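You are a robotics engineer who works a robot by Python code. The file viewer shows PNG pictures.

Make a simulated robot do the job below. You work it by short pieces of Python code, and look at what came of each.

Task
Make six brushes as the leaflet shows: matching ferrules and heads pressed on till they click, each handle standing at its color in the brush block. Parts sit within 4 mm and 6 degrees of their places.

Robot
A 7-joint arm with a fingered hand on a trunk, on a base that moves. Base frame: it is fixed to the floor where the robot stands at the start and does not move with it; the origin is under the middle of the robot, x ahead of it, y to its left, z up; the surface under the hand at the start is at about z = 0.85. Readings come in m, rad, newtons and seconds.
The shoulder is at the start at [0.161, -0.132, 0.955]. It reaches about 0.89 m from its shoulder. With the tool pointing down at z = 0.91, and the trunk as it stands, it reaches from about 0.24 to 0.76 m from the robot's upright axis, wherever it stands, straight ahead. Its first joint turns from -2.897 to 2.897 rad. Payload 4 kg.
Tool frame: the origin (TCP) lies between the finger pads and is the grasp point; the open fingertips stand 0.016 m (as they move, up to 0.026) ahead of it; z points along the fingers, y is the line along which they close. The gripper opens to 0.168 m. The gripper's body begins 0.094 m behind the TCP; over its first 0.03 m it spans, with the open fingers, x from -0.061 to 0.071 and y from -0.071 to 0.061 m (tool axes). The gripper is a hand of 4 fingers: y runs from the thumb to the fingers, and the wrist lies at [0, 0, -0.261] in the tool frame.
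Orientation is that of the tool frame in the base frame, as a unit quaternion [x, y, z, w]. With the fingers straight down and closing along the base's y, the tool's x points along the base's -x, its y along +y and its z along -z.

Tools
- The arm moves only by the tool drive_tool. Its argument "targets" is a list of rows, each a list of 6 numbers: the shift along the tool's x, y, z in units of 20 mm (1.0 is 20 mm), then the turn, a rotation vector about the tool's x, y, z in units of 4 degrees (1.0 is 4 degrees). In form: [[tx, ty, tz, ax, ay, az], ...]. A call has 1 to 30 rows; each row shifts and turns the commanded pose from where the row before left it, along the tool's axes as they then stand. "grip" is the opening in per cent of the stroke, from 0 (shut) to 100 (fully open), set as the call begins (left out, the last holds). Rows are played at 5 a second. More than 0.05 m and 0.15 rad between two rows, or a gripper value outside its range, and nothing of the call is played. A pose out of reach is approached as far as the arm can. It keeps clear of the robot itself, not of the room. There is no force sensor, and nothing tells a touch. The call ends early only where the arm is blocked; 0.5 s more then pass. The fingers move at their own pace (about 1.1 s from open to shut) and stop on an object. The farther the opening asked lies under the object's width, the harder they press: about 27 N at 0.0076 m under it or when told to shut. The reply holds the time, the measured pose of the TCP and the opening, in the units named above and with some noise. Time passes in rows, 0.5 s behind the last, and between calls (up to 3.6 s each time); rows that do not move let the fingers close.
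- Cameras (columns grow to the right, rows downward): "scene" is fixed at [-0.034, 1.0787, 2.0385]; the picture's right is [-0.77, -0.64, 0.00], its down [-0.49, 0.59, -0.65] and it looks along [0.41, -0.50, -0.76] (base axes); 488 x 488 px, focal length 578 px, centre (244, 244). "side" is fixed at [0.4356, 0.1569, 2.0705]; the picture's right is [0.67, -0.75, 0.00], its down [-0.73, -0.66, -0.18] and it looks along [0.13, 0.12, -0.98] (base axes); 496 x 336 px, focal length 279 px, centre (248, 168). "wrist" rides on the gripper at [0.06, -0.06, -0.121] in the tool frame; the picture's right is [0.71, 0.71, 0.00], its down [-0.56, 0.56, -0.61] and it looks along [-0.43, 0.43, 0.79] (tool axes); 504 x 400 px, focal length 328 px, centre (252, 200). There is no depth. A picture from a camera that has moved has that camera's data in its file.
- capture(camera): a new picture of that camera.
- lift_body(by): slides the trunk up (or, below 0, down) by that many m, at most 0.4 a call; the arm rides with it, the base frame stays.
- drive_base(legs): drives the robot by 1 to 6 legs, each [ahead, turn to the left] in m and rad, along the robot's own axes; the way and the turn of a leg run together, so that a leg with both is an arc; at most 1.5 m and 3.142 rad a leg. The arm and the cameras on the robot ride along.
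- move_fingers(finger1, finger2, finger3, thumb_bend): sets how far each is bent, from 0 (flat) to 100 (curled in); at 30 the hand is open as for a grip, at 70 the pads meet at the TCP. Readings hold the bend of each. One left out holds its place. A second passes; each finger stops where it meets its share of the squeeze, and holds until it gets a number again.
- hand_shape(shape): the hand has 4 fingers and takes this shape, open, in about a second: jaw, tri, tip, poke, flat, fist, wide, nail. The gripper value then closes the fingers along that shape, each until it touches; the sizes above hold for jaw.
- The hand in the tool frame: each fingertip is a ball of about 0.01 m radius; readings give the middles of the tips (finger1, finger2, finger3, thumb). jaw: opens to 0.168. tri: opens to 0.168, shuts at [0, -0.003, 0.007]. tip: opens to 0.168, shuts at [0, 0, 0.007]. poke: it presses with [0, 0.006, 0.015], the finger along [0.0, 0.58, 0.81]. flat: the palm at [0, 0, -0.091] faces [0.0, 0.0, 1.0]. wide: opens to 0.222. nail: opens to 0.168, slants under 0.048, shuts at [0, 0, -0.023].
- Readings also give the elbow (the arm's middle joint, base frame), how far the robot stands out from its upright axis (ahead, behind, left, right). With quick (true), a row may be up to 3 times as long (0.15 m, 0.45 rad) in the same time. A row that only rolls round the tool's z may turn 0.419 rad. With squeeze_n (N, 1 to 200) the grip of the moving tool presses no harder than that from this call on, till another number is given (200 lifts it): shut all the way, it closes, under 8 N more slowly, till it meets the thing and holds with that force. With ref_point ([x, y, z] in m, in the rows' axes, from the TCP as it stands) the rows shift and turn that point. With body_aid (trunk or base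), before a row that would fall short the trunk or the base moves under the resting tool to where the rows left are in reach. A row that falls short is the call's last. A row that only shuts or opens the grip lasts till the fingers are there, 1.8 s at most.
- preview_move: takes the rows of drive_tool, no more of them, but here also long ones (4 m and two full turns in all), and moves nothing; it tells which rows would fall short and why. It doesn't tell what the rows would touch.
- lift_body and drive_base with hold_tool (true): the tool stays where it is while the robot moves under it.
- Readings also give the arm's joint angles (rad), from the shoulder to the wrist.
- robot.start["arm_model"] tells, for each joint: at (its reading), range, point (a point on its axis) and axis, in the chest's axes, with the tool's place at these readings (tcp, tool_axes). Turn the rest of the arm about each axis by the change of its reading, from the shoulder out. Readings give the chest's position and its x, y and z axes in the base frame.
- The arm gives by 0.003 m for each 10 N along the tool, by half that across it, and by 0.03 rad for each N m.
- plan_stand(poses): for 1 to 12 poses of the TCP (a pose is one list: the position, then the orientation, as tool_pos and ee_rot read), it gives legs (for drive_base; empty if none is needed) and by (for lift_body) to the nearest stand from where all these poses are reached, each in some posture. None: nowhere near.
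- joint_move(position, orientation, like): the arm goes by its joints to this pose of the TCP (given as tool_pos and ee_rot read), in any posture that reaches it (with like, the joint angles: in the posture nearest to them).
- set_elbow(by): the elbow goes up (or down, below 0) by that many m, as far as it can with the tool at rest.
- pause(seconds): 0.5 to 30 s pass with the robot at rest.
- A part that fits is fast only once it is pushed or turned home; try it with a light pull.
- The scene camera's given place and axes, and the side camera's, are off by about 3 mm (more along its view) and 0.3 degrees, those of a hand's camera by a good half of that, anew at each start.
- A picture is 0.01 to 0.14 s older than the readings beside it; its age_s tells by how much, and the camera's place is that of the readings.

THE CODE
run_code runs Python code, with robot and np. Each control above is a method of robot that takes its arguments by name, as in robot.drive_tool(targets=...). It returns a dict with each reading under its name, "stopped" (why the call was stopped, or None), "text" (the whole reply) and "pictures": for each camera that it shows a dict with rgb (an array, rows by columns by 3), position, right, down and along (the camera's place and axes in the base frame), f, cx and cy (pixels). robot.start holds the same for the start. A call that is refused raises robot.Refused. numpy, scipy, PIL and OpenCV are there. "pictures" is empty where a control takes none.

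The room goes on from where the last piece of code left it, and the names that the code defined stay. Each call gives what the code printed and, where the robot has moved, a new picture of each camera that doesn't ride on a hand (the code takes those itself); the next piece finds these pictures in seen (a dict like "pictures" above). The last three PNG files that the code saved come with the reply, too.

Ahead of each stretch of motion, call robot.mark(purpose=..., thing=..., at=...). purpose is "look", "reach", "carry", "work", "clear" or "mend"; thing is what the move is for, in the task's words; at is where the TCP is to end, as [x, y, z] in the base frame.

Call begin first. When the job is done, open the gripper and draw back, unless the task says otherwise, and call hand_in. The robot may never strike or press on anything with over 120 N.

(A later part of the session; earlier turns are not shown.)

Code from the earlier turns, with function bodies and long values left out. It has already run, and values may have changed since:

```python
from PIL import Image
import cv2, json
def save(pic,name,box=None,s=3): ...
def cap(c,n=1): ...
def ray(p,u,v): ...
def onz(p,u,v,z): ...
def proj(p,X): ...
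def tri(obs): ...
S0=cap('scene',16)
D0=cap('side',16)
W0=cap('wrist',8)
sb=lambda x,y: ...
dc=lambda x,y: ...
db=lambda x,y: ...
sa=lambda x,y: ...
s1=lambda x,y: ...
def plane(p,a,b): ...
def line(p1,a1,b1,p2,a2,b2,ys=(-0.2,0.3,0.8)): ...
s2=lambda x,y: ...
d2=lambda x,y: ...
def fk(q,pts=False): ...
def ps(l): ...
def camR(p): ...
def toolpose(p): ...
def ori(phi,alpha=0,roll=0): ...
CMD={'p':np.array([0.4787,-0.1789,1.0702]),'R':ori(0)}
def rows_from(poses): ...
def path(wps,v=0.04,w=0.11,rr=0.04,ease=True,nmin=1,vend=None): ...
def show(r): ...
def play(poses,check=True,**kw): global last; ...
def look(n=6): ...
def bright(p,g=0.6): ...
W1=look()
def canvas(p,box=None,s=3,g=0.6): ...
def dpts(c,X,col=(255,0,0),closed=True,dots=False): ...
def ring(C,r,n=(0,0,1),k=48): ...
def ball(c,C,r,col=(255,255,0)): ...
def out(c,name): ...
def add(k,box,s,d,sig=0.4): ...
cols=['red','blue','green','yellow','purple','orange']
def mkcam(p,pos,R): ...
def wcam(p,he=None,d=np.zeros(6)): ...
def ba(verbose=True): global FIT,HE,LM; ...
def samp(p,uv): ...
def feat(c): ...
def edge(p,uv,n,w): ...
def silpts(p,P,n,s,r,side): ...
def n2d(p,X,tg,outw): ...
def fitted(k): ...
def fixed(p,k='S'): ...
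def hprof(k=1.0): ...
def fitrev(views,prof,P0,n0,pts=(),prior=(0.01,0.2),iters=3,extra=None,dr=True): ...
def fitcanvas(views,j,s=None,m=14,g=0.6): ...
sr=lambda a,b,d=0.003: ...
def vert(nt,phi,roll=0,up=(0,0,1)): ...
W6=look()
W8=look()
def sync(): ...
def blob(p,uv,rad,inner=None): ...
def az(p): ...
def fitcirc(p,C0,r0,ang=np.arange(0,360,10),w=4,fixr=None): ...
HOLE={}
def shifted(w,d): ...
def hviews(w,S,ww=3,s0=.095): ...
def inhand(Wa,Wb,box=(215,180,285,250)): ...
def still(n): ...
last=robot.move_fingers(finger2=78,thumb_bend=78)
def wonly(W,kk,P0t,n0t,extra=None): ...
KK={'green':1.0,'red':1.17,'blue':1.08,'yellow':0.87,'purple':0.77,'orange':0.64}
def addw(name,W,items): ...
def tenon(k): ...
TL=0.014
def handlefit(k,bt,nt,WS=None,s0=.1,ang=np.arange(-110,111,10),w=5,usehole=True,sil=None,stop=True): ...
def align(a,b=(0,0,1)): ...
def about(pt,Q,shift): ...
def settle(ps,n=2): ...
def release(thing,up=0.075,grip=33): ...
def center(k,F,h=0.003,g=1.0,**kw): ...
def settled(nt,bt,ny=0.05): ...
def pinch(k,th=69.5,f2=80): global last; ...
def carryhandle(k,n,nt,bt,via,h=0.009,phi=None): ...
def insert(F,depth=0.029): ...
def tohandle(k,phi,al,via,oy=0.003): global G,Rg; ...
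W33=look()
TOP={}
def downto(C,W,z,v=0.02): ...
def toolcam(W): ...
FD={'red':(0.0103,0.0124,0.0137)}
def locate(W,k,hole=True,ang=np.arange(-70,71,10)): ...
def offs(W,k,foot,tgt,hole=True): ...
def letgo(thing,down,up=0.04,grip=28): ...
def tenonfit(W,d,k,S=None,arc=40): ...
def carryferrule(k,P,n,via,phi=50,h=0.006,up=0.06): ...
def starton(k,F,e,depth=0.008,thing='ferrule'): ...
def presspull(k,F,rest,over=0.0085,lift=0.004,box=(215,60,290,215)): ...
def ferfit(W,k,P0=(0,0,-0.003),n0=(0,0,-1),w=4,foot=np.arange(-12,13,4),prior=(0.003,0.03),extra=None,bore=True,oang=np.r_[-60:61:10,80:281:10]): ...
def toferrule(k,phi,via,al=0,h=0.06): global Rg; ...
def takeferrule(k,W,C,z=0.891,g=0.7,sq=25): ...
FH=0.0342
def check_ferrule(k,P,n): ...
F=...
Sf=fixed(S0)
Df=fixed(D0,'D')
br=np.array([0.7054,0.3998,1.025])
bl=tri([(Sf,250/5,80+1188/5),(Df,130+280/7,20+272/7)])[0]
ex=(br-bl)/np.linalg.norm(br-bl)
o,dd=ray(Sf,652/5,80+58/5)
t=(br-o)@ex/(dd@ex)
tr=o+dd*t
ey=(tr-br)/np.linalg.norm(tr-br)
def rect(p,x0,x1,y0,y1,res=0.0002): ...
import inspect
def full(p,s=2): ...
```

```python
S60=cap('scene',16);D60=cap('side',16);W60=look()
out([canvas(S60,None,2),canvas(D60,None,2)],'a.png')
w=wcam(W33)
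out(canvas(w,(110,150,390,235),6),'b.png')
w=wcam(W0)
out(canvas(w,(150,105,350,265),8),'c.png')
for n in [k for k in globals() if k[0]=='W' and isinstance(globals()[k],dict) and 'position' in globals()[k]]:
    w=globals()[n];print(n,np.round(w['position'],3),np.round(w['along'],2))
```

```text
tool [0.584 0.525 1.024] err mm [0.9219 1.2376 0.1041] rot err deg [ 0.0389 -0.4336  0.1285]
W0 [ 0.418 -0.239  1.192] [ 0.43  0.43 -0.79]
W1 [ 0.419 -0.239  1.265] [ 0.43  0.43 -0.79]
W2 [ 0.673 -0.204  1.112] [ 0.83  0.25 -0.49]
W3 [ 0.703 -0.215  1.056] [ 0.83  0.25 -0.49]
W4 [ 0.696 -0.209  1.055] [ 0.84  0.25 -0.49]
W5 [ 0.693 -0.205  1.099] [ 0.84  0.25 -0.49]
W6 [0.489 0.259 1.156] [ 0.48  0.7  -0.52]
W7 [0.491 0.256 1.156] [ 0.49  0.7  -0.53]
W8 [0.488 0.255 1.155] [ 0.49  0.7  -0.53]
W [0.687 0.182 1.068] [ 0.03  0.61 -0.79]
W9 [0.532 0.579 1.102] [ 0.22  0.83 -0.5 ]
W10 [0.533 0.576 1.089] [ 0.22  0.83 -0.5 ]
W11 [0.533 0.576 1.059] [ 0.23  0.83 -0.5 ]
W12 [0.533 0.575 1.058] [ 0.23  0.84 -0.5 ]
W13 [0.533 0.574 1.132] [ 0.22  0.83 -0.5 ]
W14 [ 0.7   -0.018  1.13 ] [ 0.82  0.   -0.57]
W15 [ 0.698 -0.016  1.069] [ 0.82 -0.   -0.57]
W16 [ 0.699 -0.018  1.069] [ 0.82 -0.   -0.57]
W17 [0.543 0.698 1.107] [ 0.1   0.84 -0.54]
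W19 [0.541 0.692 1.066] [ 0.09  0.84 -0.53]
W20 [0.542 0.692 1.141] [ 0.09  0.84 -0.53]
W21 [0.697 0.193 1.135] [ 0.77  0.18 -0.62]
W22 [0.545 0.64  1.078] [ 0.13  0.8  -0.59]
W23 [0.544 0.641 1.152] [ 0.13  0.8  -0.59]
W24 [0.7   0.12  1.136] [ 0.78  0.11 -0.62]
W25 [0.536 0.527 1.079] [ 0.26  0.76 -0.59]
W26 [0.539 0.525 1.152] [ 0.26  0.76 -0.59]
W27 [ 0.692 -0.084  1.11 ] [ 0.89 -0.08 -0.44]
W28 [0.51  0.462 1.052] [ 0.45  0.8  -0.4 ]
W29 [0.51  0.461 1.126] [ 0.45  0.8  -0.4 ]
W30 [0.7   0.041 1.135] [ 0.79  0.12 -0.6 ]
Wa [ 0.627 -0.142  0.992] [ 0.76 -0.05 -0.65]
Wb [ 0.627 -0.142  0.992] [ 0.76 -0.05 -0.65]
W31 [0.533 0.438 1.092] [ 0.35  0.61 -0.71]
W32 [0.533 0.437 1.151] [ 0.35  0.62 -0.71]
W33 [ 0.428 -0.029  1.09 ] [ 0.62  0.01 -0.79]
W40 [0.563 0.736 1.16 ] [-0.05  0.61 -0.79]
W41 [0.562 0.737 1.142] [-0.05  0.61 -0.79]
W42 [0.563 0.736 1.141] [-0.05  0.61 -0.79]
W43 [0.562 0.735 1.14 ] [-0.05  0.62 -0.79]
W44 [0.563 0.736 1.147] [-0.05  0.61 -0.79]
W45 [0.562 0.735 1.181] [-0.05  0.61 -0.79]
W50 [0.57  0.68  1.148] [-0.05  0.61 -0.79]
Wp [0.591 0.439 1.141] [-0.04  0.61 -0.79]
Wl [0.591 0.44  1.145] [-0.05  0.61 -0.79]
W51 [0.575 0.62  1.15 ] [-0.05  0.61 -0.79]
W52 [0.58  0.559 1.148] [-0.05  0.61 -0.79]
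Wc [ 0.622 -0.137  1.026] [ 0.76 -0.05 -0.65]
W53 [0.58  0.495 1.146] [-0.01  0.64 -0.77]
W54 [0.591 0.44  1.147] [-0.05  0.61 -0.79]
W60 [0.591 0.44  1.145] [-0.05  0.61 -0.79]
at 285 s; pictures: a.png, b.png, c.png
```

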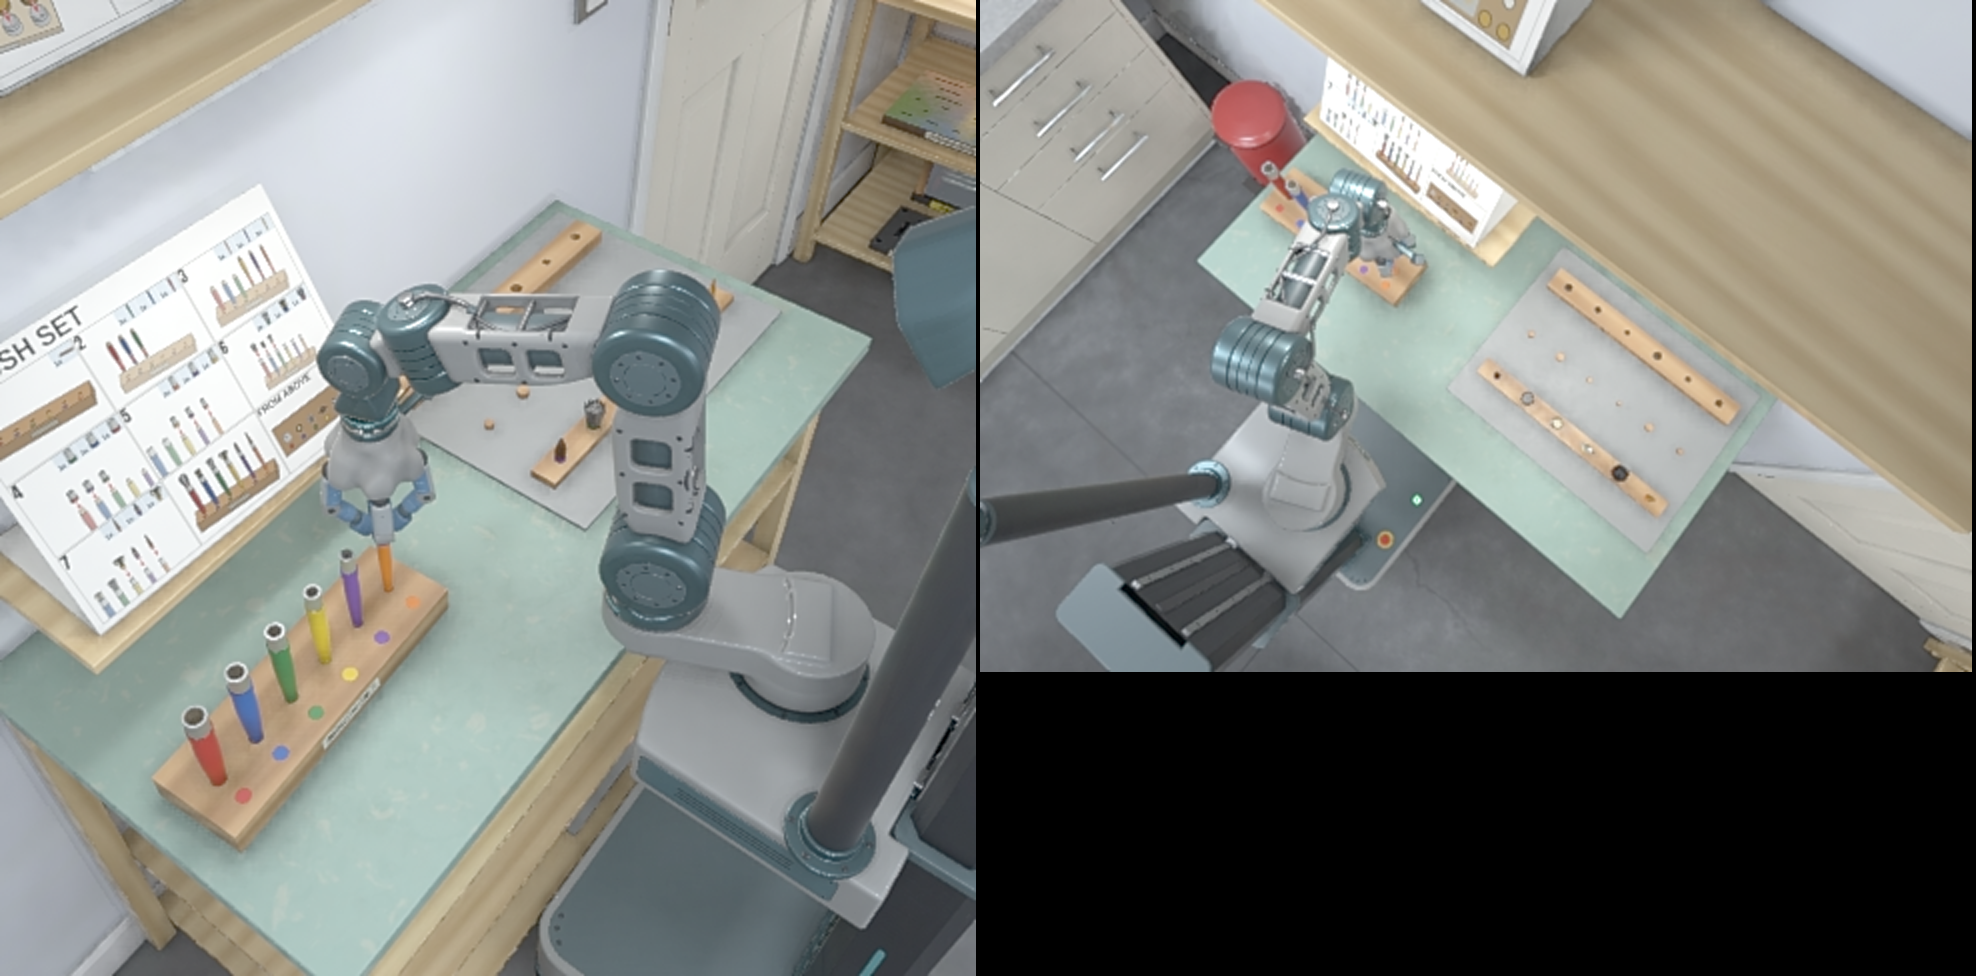

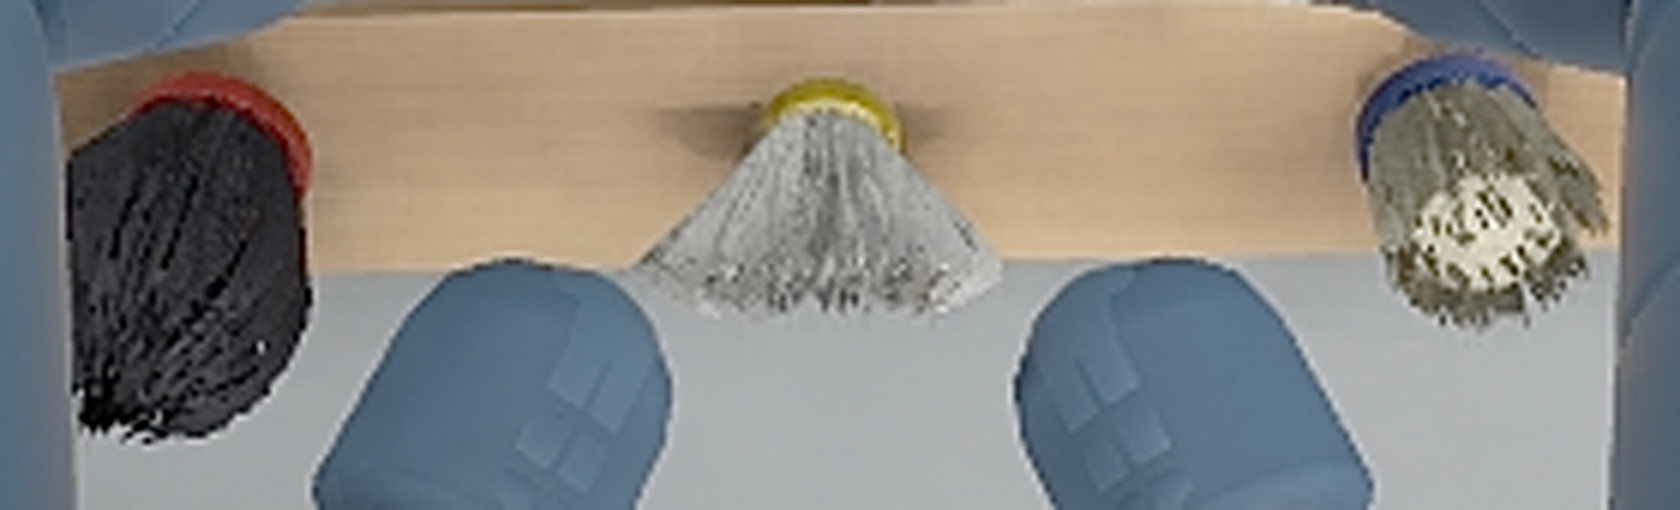

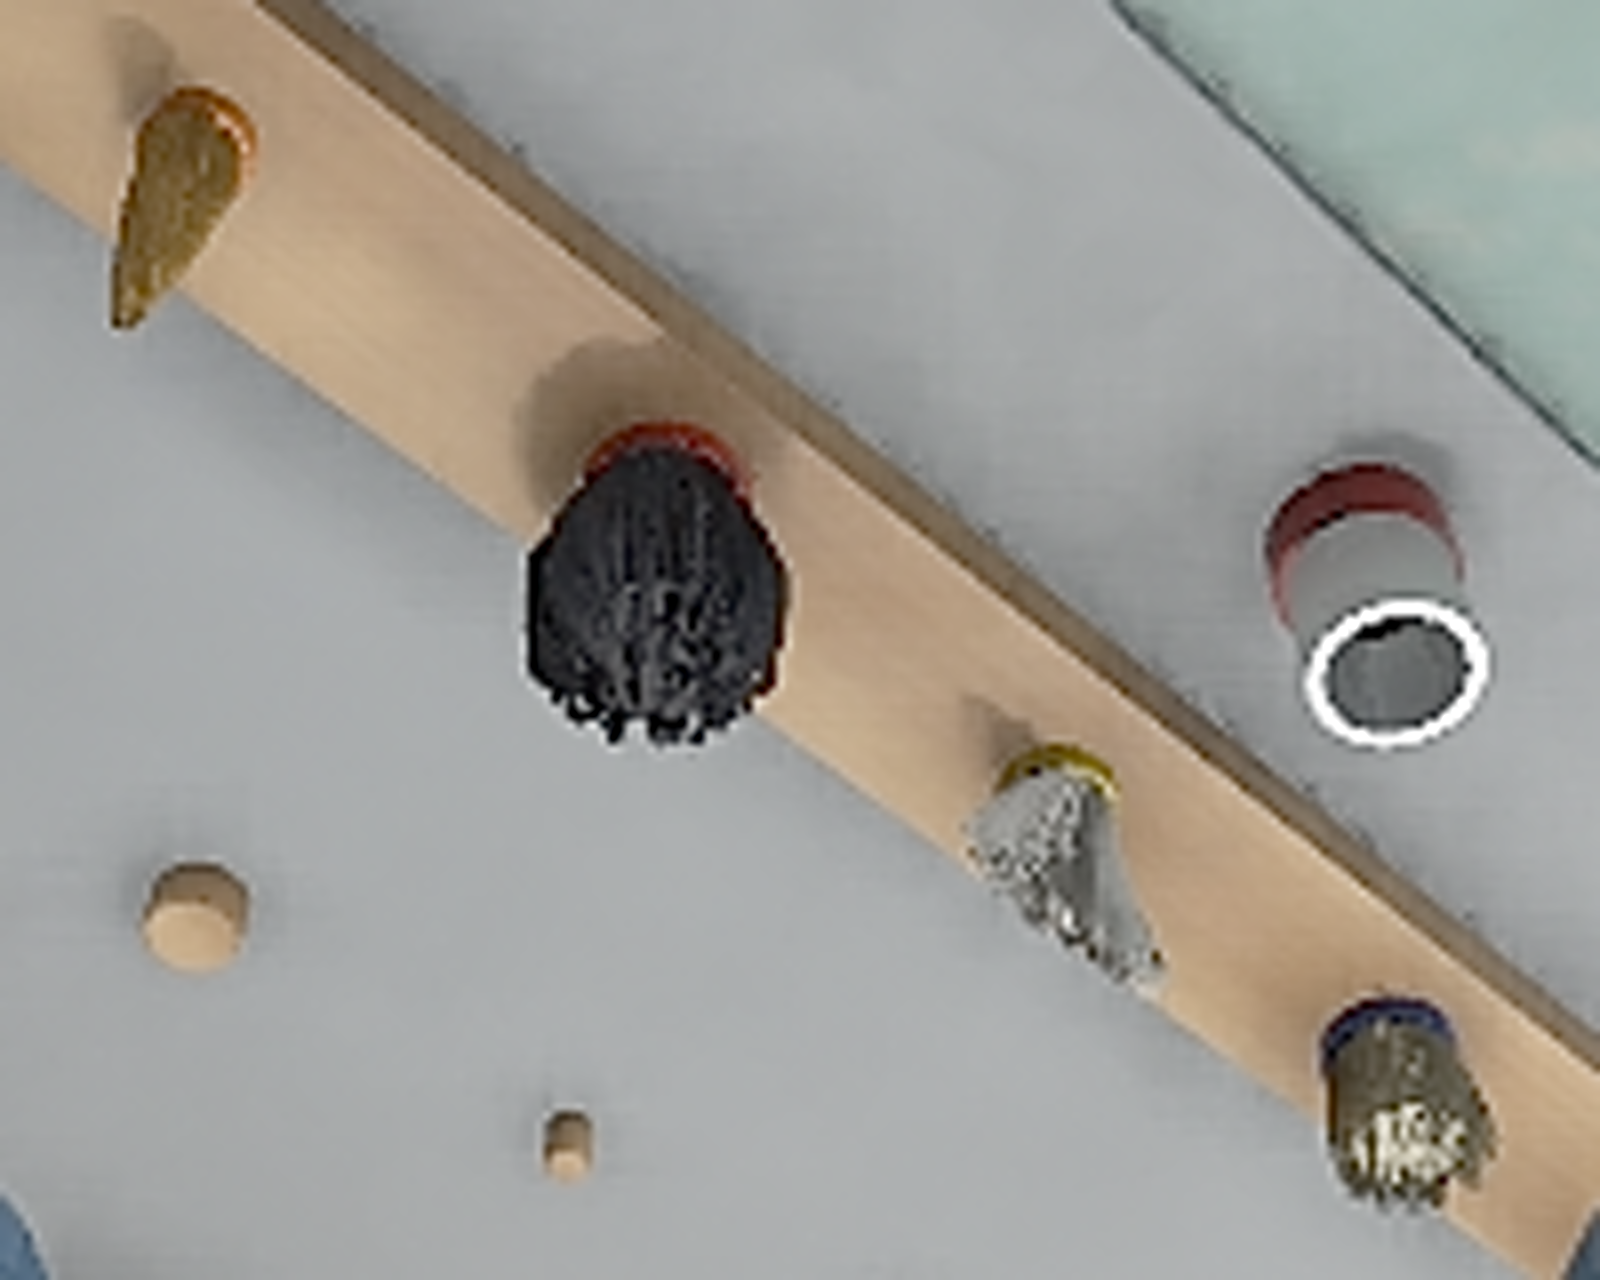

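```python
out([canvas(S60,(95,105,180,245),7,1.0),canvas(S60,(20,215,145,320),7,1.0)],'a.png')
out([canvas(W6,None,2),canvas(W8,None,2)],'b.png')
out([canvas(S0,(220,110,400,260),8,0.8)],'c.png')
```

```text
at 285 s; pictures: a.png, c.png
```

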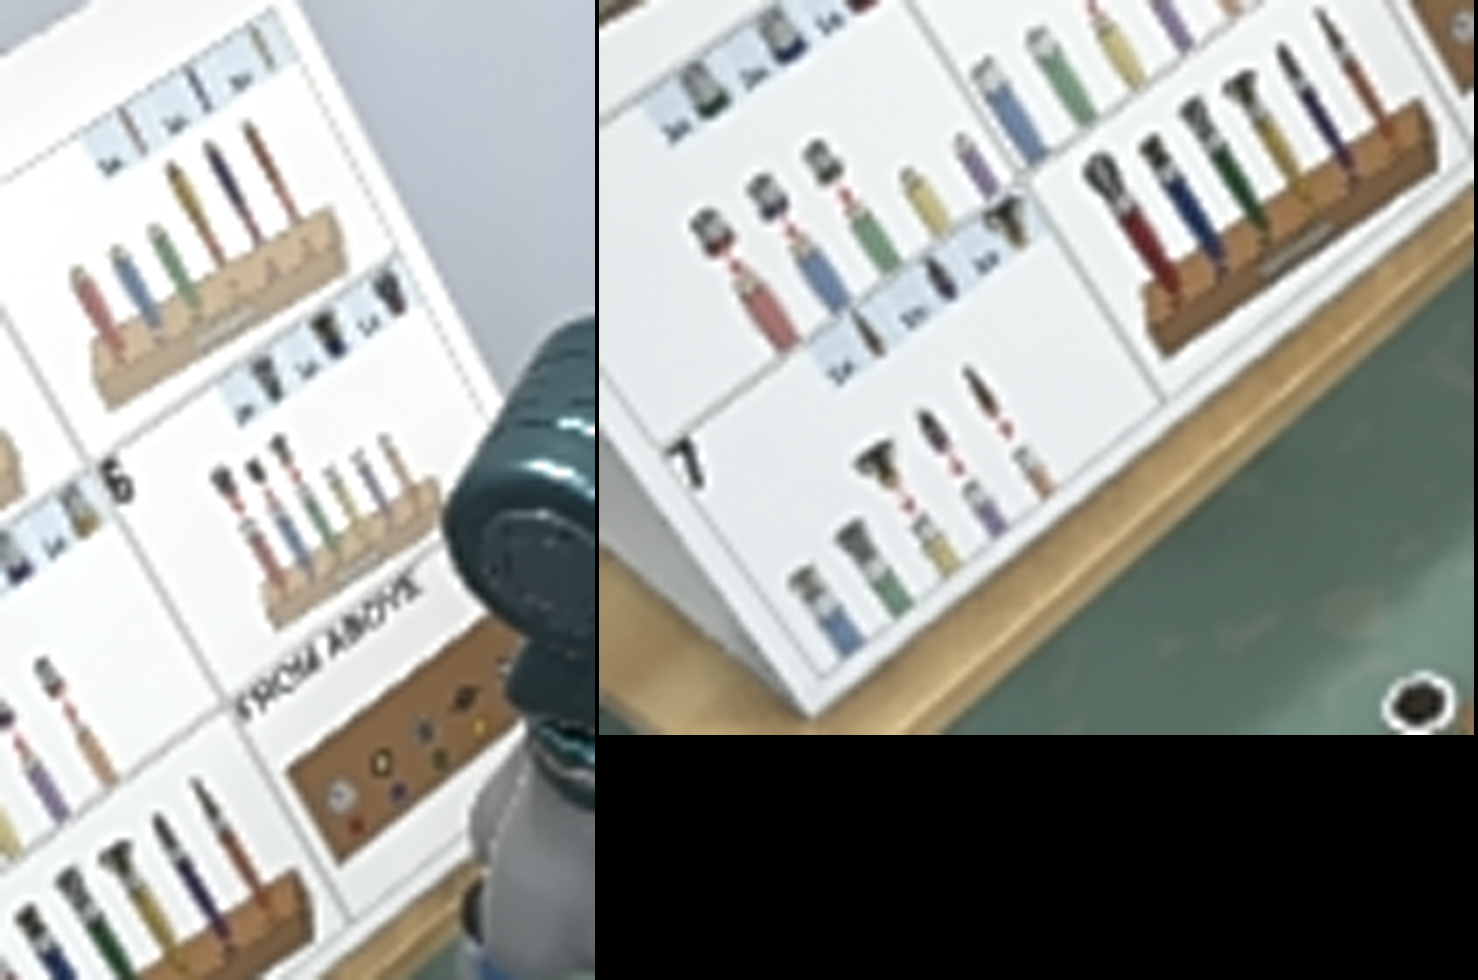

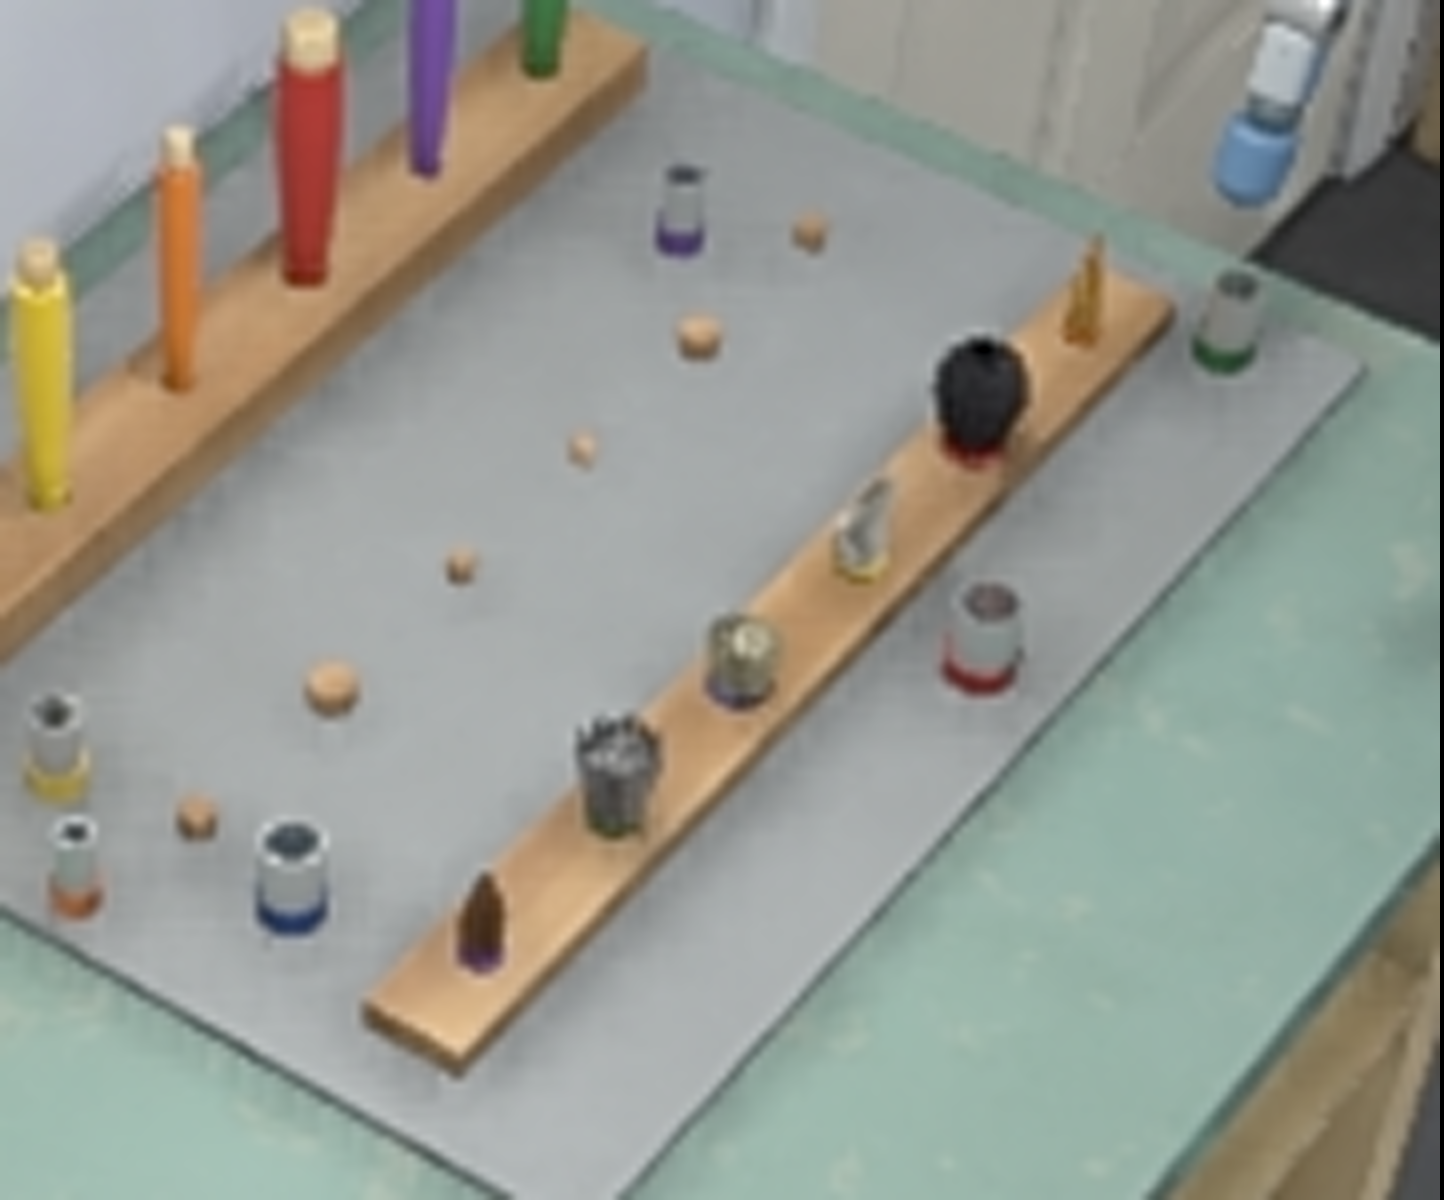

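```python
HD={'orange':[0.578,-0.1885],'red':[0.574,-0.1085],'yellow':[0.571,-0.0285],'blue':[0.567,0.0515],'green':[0.564,0.1315],'purple':[0.560,0.2115]}
for nm,W_,ks in(('W33',W33,['red','yellow','blue']),('W0',W0,['orange','red','yellow','blue']),('W1',W1,['orange','red','yellow','blue','green'])):
    w=wcam(W_)
    for k in ks:
        C,r=fitcirc(w,HD[k]+[0.870],FD[k][1],np.arange(-60,61,10),w=5,fixr=0.0005);C,r=fitcirc(w,C,r,np.arange(-60,61,10),w=2,fixr=0.001)
        print(nm,k,C.round(4),round(r*1e3,1),round(fitcirc.med,2))
cs=[]
s0=fixed(S0)
for k in cols:
    C=np.array(HD[k]+[0.870]);u=proj(s0,C);c=canvas(s0,(u[0]-10,u[1]-20,u[0]+12,u[1]+6),13,0.7)
    dpts(c,ring(C,FD[k][1]),(255,0,0));dpts(c,[C+[0,0,h] for h in np.arange(0,0.061,0.01)],(0,255,255),dots=True);cs.append(c)
out(cs,'a.png')
cs=[];w=wcam(W1)
for k in cols:
    if k=='purple':continue
    C=np.array(HD[k]+[0.870]);u=proj(w,C);c=canvas(w,(u[0]-17,u[1]-10,u[0]+17,u[1]+36),10,0.6)
    dpts(c,ring(C,FD[k][1]),(255,0,0));dpts(c,[C+[0,0,h] for h in np.arange(0,0.061,0.01)],(0,255,255),dots=True);cs.append(c)
out(cs,'b.png')
```

```text
W33 red [ 0.5787 -0.1165  0.87  ] 17.6 0.31
W33 yellow [ 0.5775 -0.0308  0.87  ] 9.3 0.05
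W33 blue [0.5697 0.0502 0.87  ] 10.9 0.06
W0 orange [ 0.5789 -0.1904  0.87  ] 7.2 0.08
W0 red [ 0.5794 -0.1079  0.87  ] 12.4 0.09
W0 yellow [ 0.5756 -0.0267  0.87  ] 8.4 0.19
W0 blue [0.5694 0.0507 0.87  ] 11.2 0.02
W1 orange [ 0.5802 -0.191   0.87  ] 7.7 0.06
W1 red [ 0.5802 -0.1103  0.87  ] 12.3 0.18
W1 yellow [ 0.5776 -0.0273  0.87  ] 9.4 0.15
W1 blue [0.5705 0.0504 0.87  ] 11.4 0.04
W1 green [0.5671 0.1305 0.87  ] 10.1 0.02
at 285 s; pictures: a.png, b.png
```

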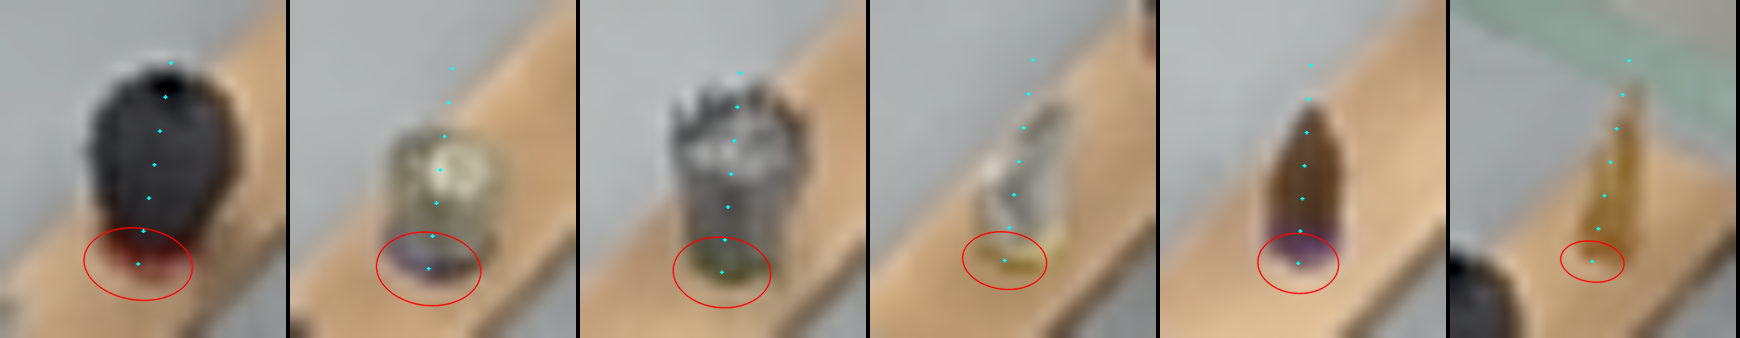

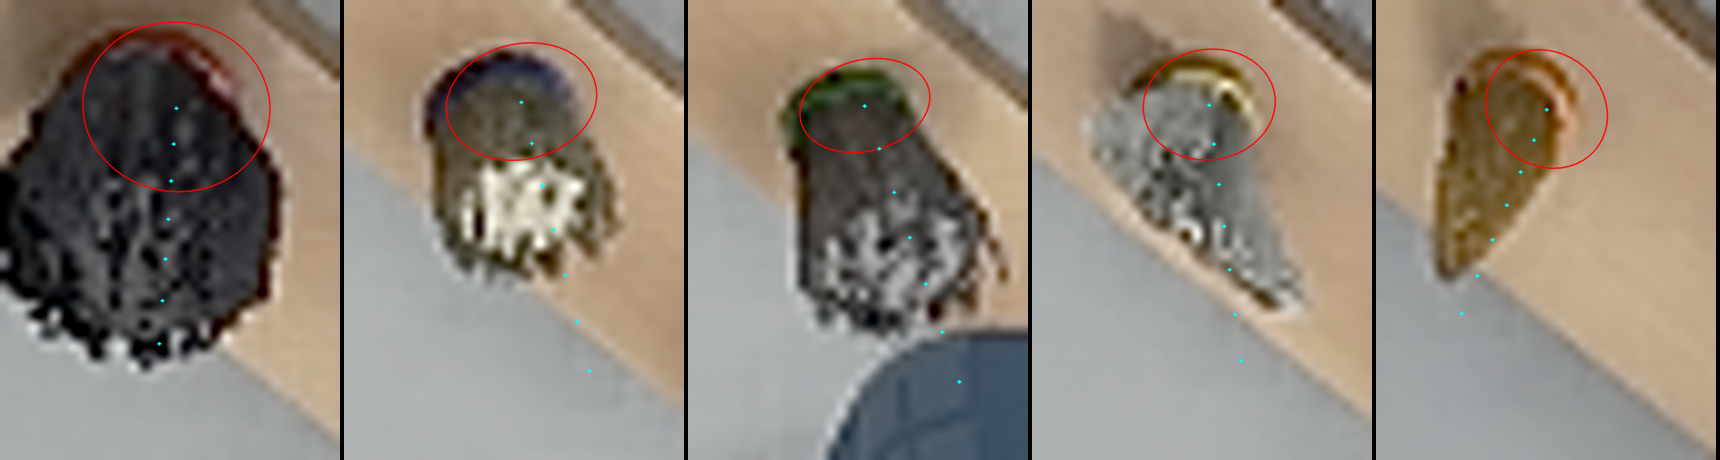

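```python
w0,w1,w33=wcam(W0),wcam(W1),wcam(W33)
print('orange tip',tri([(w0,150+123/8,105+320/8),(s0,220+1097/8,110+236/8)]))
def gridcrop(p,C,box,s,g=0.6):
    u=proj(p,C);c=canvas(p,(u[0]+box[0],u[1]+box[1],u[0]+box[2],u[1]+box[3]),s,g);print(c['box'],s);return c
for k in ['orange','red','yellow','blue','green']:
    V=[]
    for w in (w0,w1,w33):
        if w is w33 and k in('orange','green','red'):continue
        if w is w0 and k=='green':continue
        V.append(dict(p=w,rings=[(0,FD[k][1],np.arange(-70,71,10))],w=3,sig=0.2))
    V.append(dict(p=s0,rings=[(0,FD[k][1],np.arange(-70,71,20))],w=1.5,sig=0.2))
    P0=np.array(HD[k]+[0.873])+[0.002,-0.001,0]
    print(k);P,n=fitrev(V,lambda s:0*s,P0,[0,0,1],prior=(0.01,0.01),dr=0.0005)
    if k=='blue': out([fitcanvas(V,j,10,m=8) for j in range(len(V))],'a.png')
# which earlier pictures see heads?
for n in [k for k in globals() if k[0]=='W' and isinstance(globals()[k],dict) and 't' in globals()[k]]:
    w=wcam(globals()[n]);vis=[]
    for k in cols:
        C=np.array(HD[k]+[0.885]);u=proj(w,C)
        if (C-w['position'])@w['along']>0 and 100<u[0]<400 and 0<u[1]<300:vis.append(k)
    if vis:print(n,vis)
```

```text
orange tip (array([ 0.5772, -0.1911,  0.922 ]), [[0.1, -0.1], [-0.0, -0.0]])
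orange
fit P [ 0.5769 -0.1923  0.8739] n [-0.0012  0.0007  1.    ] lean deg 0.1 sd mm [0.42 0.14 0.61] sd deg [0.58 0.57] dr [-1.08 -1.7  -0.21] med px [0.14 0.1  0.05]
red
fit P [ 0.5755 -0.1112  0.8784] n [-0.0007  0.0001  1.    ] lean deg 0.0 sd mm [0.35 0.27 0.63] sd deg [0.57 0.57] dr [-0.02 -0.52 -0.13] med px [0.07 0.39 0.14]
yellow
fit P [ 0.5732 -0.0308  0.8769] n [-0.0027  0.0001  1.    ] lean deg 0.2 sd mm [0.26 0.1  0.4 ] sd deg [0.6  0.57] dr [-0.47 -0.87 -0.06 -4.07] med px [0.24 0.52 0.08 0.21]
blue
fit P [0.5691 0.05   0.871 ] n [ 0.0004 -0.004   1.    ] lean deg 0.2 sd mm [0.25 0.24 0.41] sd deg [0.57 0.63] dr [-0.08 -0.21 -0.4  -3.17] med px [0.05 0.31 0.09 0.23]
green
fit P [0.5655 0.1268 0.8737] n [-0.0003  0.0017  1.    ] lean deg 0.1 sd mm [0.27 0.59 0.7 ] sd deg [0.57 0.58] dr [-0.72  0.76] med px [0.05 0.19]
W0 ['red', 'blue', 'green', 'yellow', 'purple', 'orange']
W1 ['red', 'blue', 'green', 'yellow', 'purple', 'orange']
W33 ['red', 'blue', 'yellow']
W_ ['red', 'blue', 'green', 'yellow', 'purple', 'orange']
at 285 s; pictures: a.png
```

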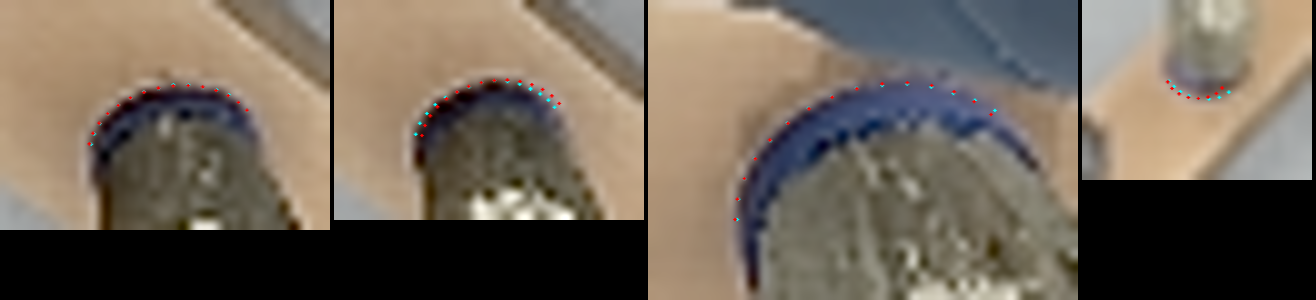

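```python
HD={'orange':[0.5772,-0.191],'red':[0.5745,-0.111],'yellow':[0.571,-0.031],'blue':[0.567,0.049],'green':[0.5635,0.129],'purple':[0.560,0.209]}
print(TL,FH)
letgo('orange ferrule',0.004,up=0.03,grip=35)
Rg=ori(-43,0);pre=np.array(HD['red']+[0.96])
robot.mark(purpose='reach',thing='red head',at=HD['red']+[0.905])
play(settle(path([(np.array([0.56,0.42,1.06]),ori(35,0)),(pre+[0,0.035,0.035],Rg),(pre,Rg)],rr=0.06),1))
W61=look();S61=cap('scene',16);D61=cap('side',8)
w=wcam(W61);out(canvas(w,(130,40,380,260),6),'a.png');print(last['fingertips'])
```

```text
0.014 0.0342
t 285.4 pos [0.5843, 0.5249, 1.0188] w 0.0181 bend [69.0, 69.0, 69.0, 66.0] stopped None q [-0.436, 0.094, 0.003, 1.997, 0.005, 1.138, -2.065] trunk [-0.588, 0.002]
t 288.1 pos [0.5847, 0.5233, 1.0477] w 0.0593 bend [56.0, 56.0, 56.0, 56.0] stopped None q [-0.429, 0.087, -0.03, 1.923, 0.005, 1.241, -2.065] trunk [-0.588, 0.002]
t 292.4 pos [0.5756, -0.111, 0.961] w 0.0596 bend [56.0, 56.0, 56.0, 56.0] stopped None q [0.529, 0.429, 0.625, 1.333, -0.017, 1.182, -1.721] trunk [-0.588, 0.002]
tool [ 0.5758 -0.1099  0.9601] err mm [1.3148 1.1303 0.1097] rot err deg [ 0.1805 -0.4679 -0.0842]
[[0.0388, 0.0, 0.0063], [0.0, 0.0393, 0.0067], [-0.0384, 0.0002, 0.0058], [0.0003, -0.039, 0.0065]]
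at 292 s; pictures: scene, side, a.png
```

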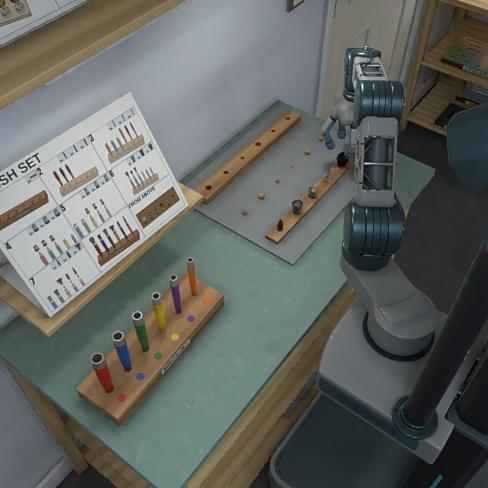

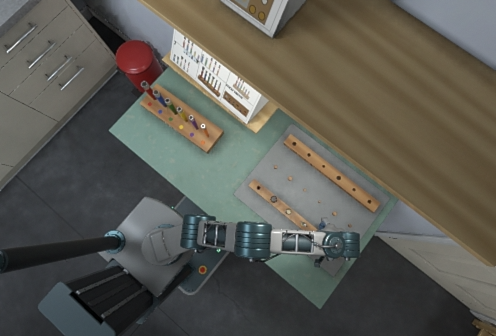

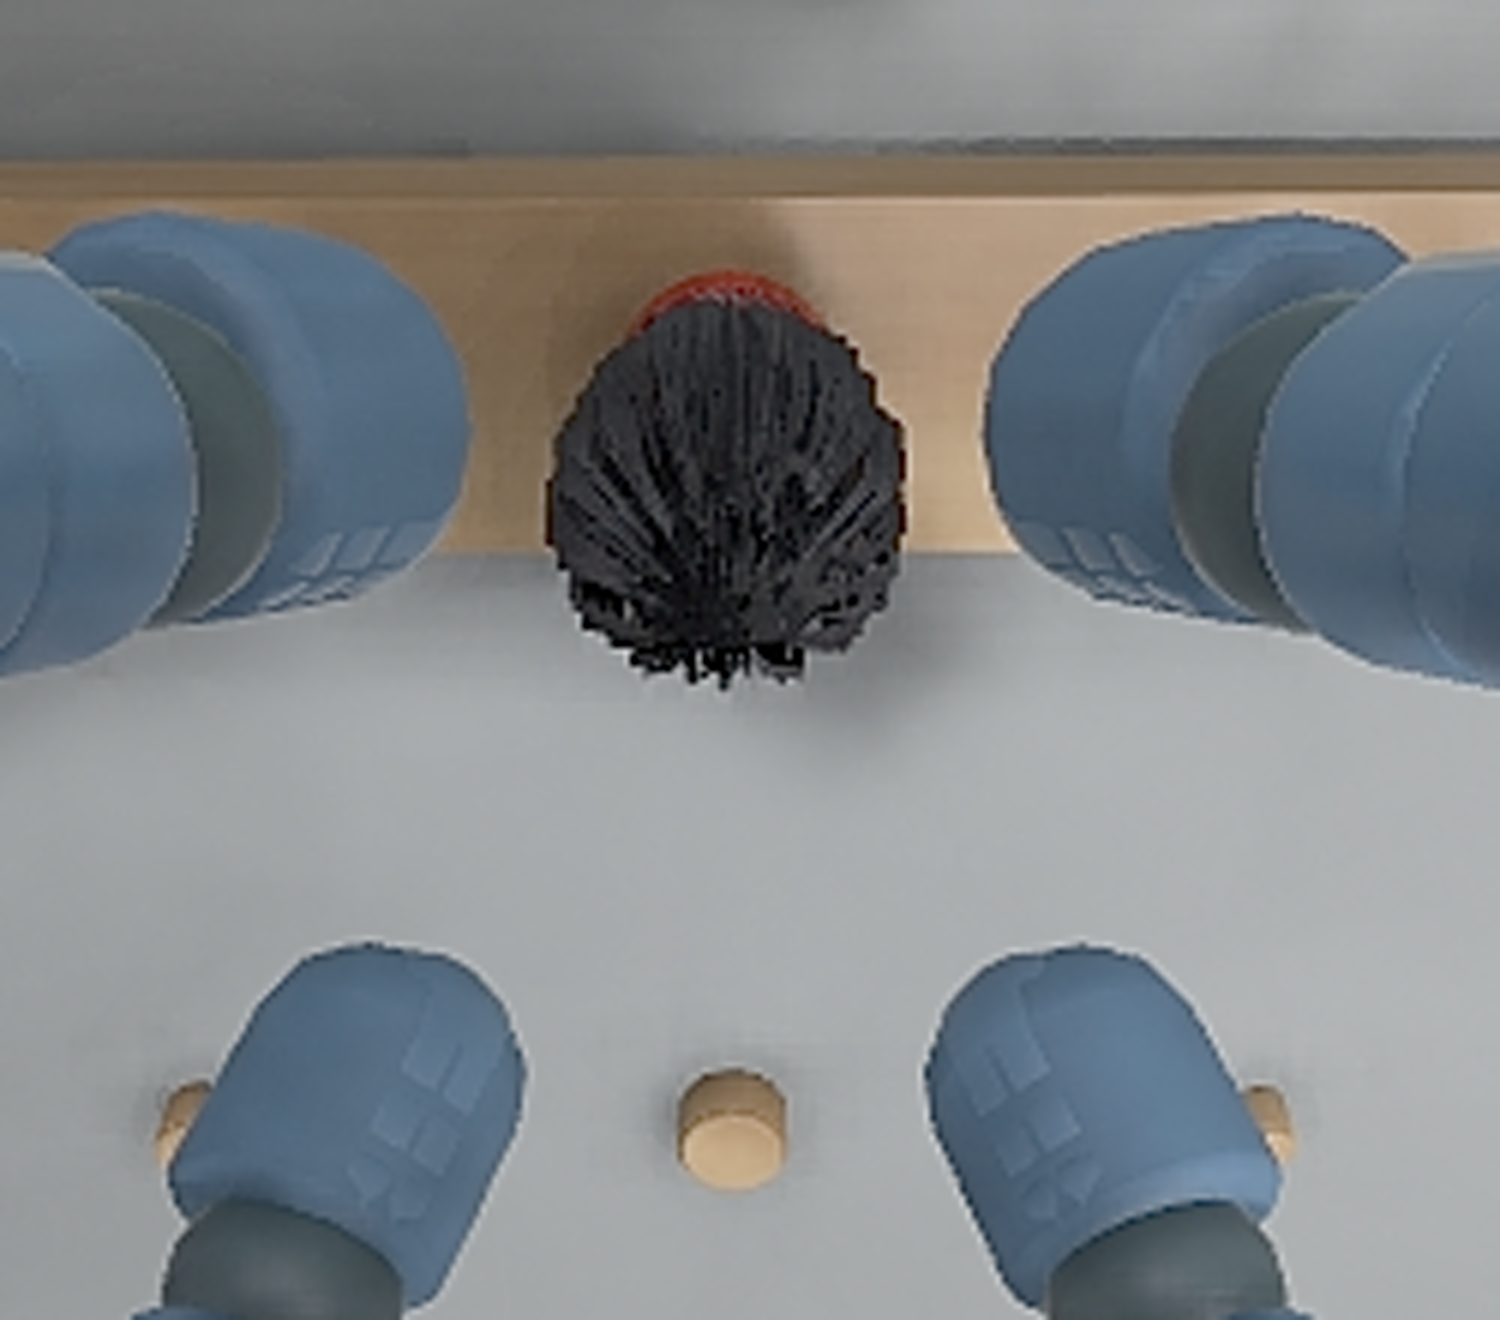

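```python
w=wcam(W61);s61=fixed(S61)
uv=lambda x,y:(130+x/6,40+y/6)
for z in(0.870,0.874):
    print(z,'rail edges',onz(w,*uv(900,196),z),onz(w,*uv(950,555),z))
print('rail foot',onz(w,*uv(900,152),0.859))
for z in(0.870,0.874,0.878):
    C,r=fitcirc(w,HD['red']+[z],0.0124,np.arange(-50,51,8),w=4,fixr=0.0001);print(z,C,r,fitcirc.med)
print('apex',tri([(w,*uv(725,640)),(s0,220+985/8,110+350/8)]))
# tuft width
for z in(0.90,0.905,0.91):print(z,onz(w,*uv(548,490),z),onz(w,*uv(906,490),z))
cs=[];FT={}
for k in cols:
    rb,ro,rc=FD[k];P0=np.r_[TOP[k][:2],1.0235]
    V=[dict(p=s61,sil=[(sr(.04+.02,.105+.02),1),(sr(.06,.125),-1)],rings=[(0,rb,np.arange(0,360,20))],w=1.5,sig=0.3)]
    hp=hprof(KK[k]);print(k)
    P,n=fitrev(V,lambda s:hp(s-0.0202),P0,[0,0,1],extra=lambda P,n:np.r_[(P-n*0.1312-HOLE[k])[:2]/0.0007,(P[2]-1.0235)/0.0003]);FT[k]=P;print('  vs HOLE',((P-HOLE[k])*1e3).round(1))
    cs.append(fitcanvas(V,0,10,m=5))
out(cs,'a.png')
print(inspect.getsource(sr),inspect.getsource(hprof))
```

```text
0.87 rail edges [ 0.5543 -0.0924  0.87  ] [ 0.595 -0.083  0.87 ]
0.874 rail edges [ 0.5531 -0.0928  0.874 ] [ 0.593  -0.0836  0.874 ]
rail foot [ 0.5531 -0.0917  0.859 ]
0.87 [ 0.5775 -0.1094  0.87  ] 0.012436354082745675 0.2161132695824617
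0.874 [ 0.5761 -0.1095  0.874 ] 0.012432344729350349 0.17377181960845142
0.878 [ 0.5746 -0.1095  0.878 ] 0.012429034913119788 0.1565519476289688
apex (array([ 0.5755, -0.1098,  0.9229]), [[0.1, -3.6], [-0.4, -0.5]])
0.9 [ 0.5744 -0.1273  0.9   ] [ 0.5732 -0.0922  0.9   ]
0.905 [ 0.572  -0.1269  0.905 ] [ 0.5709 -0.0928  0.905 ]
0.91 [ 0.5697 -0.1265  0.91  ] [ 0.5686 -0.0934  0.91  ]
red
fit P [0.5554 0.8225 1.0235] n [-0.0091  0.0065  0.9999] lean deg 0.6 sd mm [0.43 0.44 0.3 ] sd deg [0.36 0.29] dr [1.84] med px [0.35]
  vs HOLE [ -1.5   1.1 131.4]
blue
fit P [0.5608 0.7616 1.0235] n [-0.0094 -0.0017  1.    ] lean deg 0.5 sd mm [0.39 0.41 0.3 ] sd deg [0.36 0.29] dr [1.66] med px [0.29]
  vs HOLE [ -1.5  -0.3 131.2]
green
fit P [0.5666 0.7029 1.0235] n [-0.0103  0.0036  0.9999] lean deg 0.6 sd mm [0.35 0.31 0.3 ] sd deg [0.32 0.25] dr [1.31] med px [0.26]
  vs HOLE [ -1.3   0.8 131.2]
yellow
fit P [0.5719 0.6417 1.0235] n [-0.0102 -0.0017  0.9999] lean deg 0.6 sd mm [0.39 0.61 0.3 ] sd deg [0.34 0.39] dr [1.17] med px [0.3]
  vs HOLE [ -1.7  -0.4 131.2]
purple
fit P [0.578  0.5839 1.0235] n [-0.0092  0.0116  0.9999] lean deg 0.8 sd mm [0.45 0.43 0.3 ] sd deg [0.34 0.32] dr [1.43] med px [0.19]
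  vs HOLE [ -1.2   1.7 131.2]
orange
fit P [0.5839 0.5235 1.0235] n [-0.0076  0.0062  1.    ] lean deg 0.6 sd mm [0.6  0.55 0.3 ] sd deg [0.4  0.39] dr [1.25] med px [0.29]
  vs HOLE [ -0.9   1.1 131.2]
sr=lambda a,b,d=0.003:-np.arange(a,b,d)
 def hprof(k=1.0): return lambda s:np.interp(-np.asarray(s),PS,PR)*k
at 292 s; pictures: a.png
```

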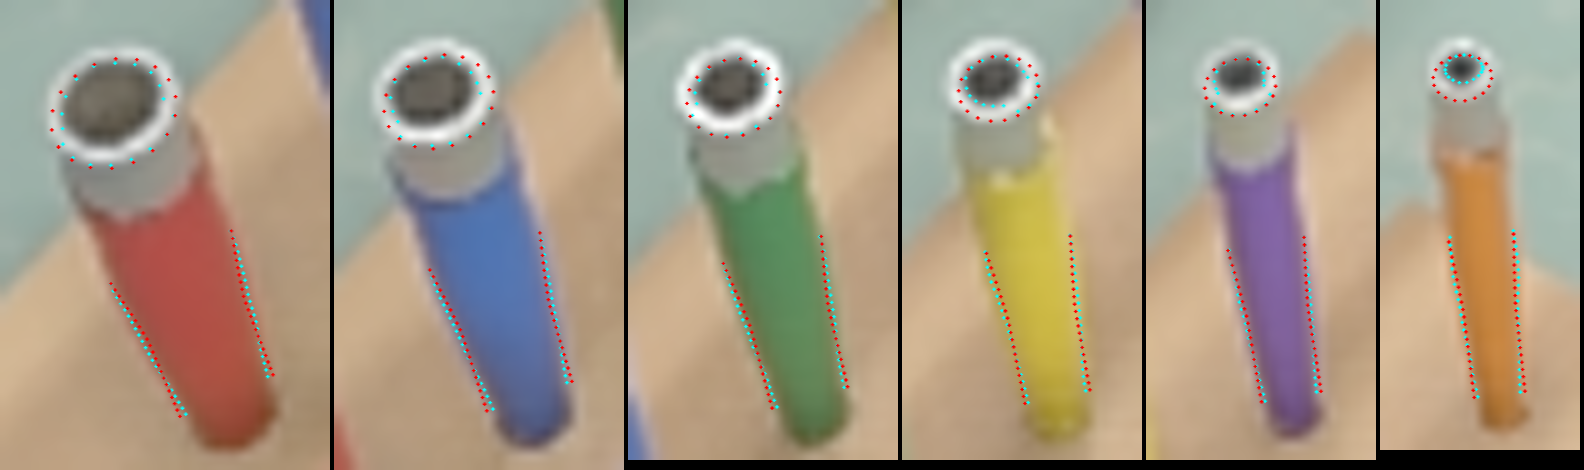

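```python
cs=[]
for k in cols:
    rb,ro,rc=FD[k];P0=np.r_[TOP[k][:2],1.0235];hp=hprof(KK[k])
    u,rad=blob(s61,proj(s61,P0),(rb+ro)/2*578/1.2/0.93*0.9)
    V=[dict(p=s61,sil=[(sr(.06,.125),1),(sr(.06,.125),-1)],w=1.5,sig=0.3),dict(p=s61,rings=[(0,rb-0.001,np.arange(0,360,20))],w=1.0,sig=0.3)]
    P,n=fitrev(V,lambda s:hp(s+0.0202),P0,[0,0,1],dr=0.001,extra=lambda P,n:np.r_[(P-n*0.1312-HOLE[k])[:2]/0.0007,(P[2]-1.0235)/0.001]);FT[k]=P;print('  ',k,'vs HOLE',((P-HOLE[k])*1e3).round(1),'vs TOP',((P-TOP[k])*1e3).round(1))
    cs.append(fitcanvas(V,1,14,m=4))
out(cs,'a.png')
C=np.array([0.5746,-0.1097,0]);d=(C-W61['t'])*0.7;p=np.array([CMD['p'][0]+d[0],CMD['p'][1]+d[1],0.906])
play(path([(np.array([p[0],p[1],0.94]),None),(p,None)],v=0.02,rr=0.01))
Wa=look()
play(still(3),grip=13.7,squeeze_n=25);print(last['fingertips'])
Wb=look();S=cap('scene',8)
out([canvas(wcam(Wa),(185,110,320,260),6),canvas(wcam(Wb),(185,110,320,260),6)],'b.png')
```

```text
fit P [0.5576 0.8213 1.0235] n [ 0.006  -0.0017  1.    ] lean deg 0.4 sd mm [0.62 0.32 0.99] sd deg [0.39 0.21] dr [-0.14 -0.06] med px [0.06 0.05]
   red vs HOLE [  0.8  -0.1 131.4] vs TOP [ 0.8 -0.5 20.2]
fit P [0.5635 0.7608 1.0235] n [ 0.0109 -0.005   0.9999] lean deg 0.7 sd mm [0.63 0.37 0.99] sd deg [0.41 0.24] dr [-0.24 -0.17] med px [0.02 0.02]
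   blue vs HOLE [  1.2  -1.1 131.2] vs TOP [ 1.  -0.9 20.2]
fit P [0.5693 0.7014 1.0235] n [ 0.0091 -0.0068  0.9999] lean deg 0.7 sd mm [0.64 0.43 0.99] sd deg [0.39 0.26] dr [-0.44 -0.48] med px [0.03 0.06]
   green vs HOLE [  1.3  -0.7 131.2] vs TOP [ 1.2 -0.5 20.2]
fit P [0.5745 0.6409 1.0235] n [ 0.0093 -0.0051  0.9999] lean deg 0.6 sd mm [0.64 0.49 0.99] sd deg [0.41 0.32] dr [-0.2  -0.51] med px [0.06 0.05]
   yellow vs HOLE [  0.9  -1.2 131.3] vs TOP [ 1.5 -1.2 20.2]
fit P [0.5804 0.5816 1.0235] n [ 0.0084 -0.0068  0.9999] lean deg 0.6 sd mm [0.65 0.54 0.99] sd deg [0.38 0.32] dr [ 0.03 -0.55] med px [0.02 0.03]
   purple vs HOLE [  1.3  -0.7 131.2] vs TOP [ 1.6 -0.7 20.2]
fit P [0.5859 0.5216 1.0235] n [ 0.0073 -0.0079  0.9999] lean deg 0.6 sd mm [0.66 0.6  0.99] sd deg [0.39 0.35] dr [ 0.11 -0.71] med px [0.07 0.04]
   orange vs HOLE [  1.2  -0.8 131.3] vs TOP [ 1.7 -0.8 20.2]
t 294.1 pos [0.5747, -0.1108, 0.9064] w 0.0596 bend [56.0, 56.0, 56.0, 56.0] stopped None q [0.522, 0.442, 0.702, 1.401, -0.012, 1.035, -1.731] trunk [-0.588, 0.002]
tool [ 0.5749 -0.1116  0.9077] err mm [ 1.2528 -0.675   1.6529] rot err deg [ 0.0581 -0.368  -0.0366]
t 295.6 pos [0.5749, -0.1103, 0.9065] w 0.0371 bend [63.0, 63.0, 63.0, 61.0] stopped None q [0.522, 0.442, 0.702, 1.403, -0.014, 1.035, -1.73] trunk [-0.588, 0.002]
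[[0.0251, 0.0004, 0.005], [0.0005, 0.0253, 0.0059], [-0.0247, 0.0004, 0.0061], [0.0002, -0.0253, 0.0048]]
tool [ 0.5751 -0.111   0.9078] err mm [ 1.4257 -0.1645  1.8053] rot err deg [ 0.0545 -0.403  -0.0246]
at 296 s; pictures: scene, side, a.png, b.png
```

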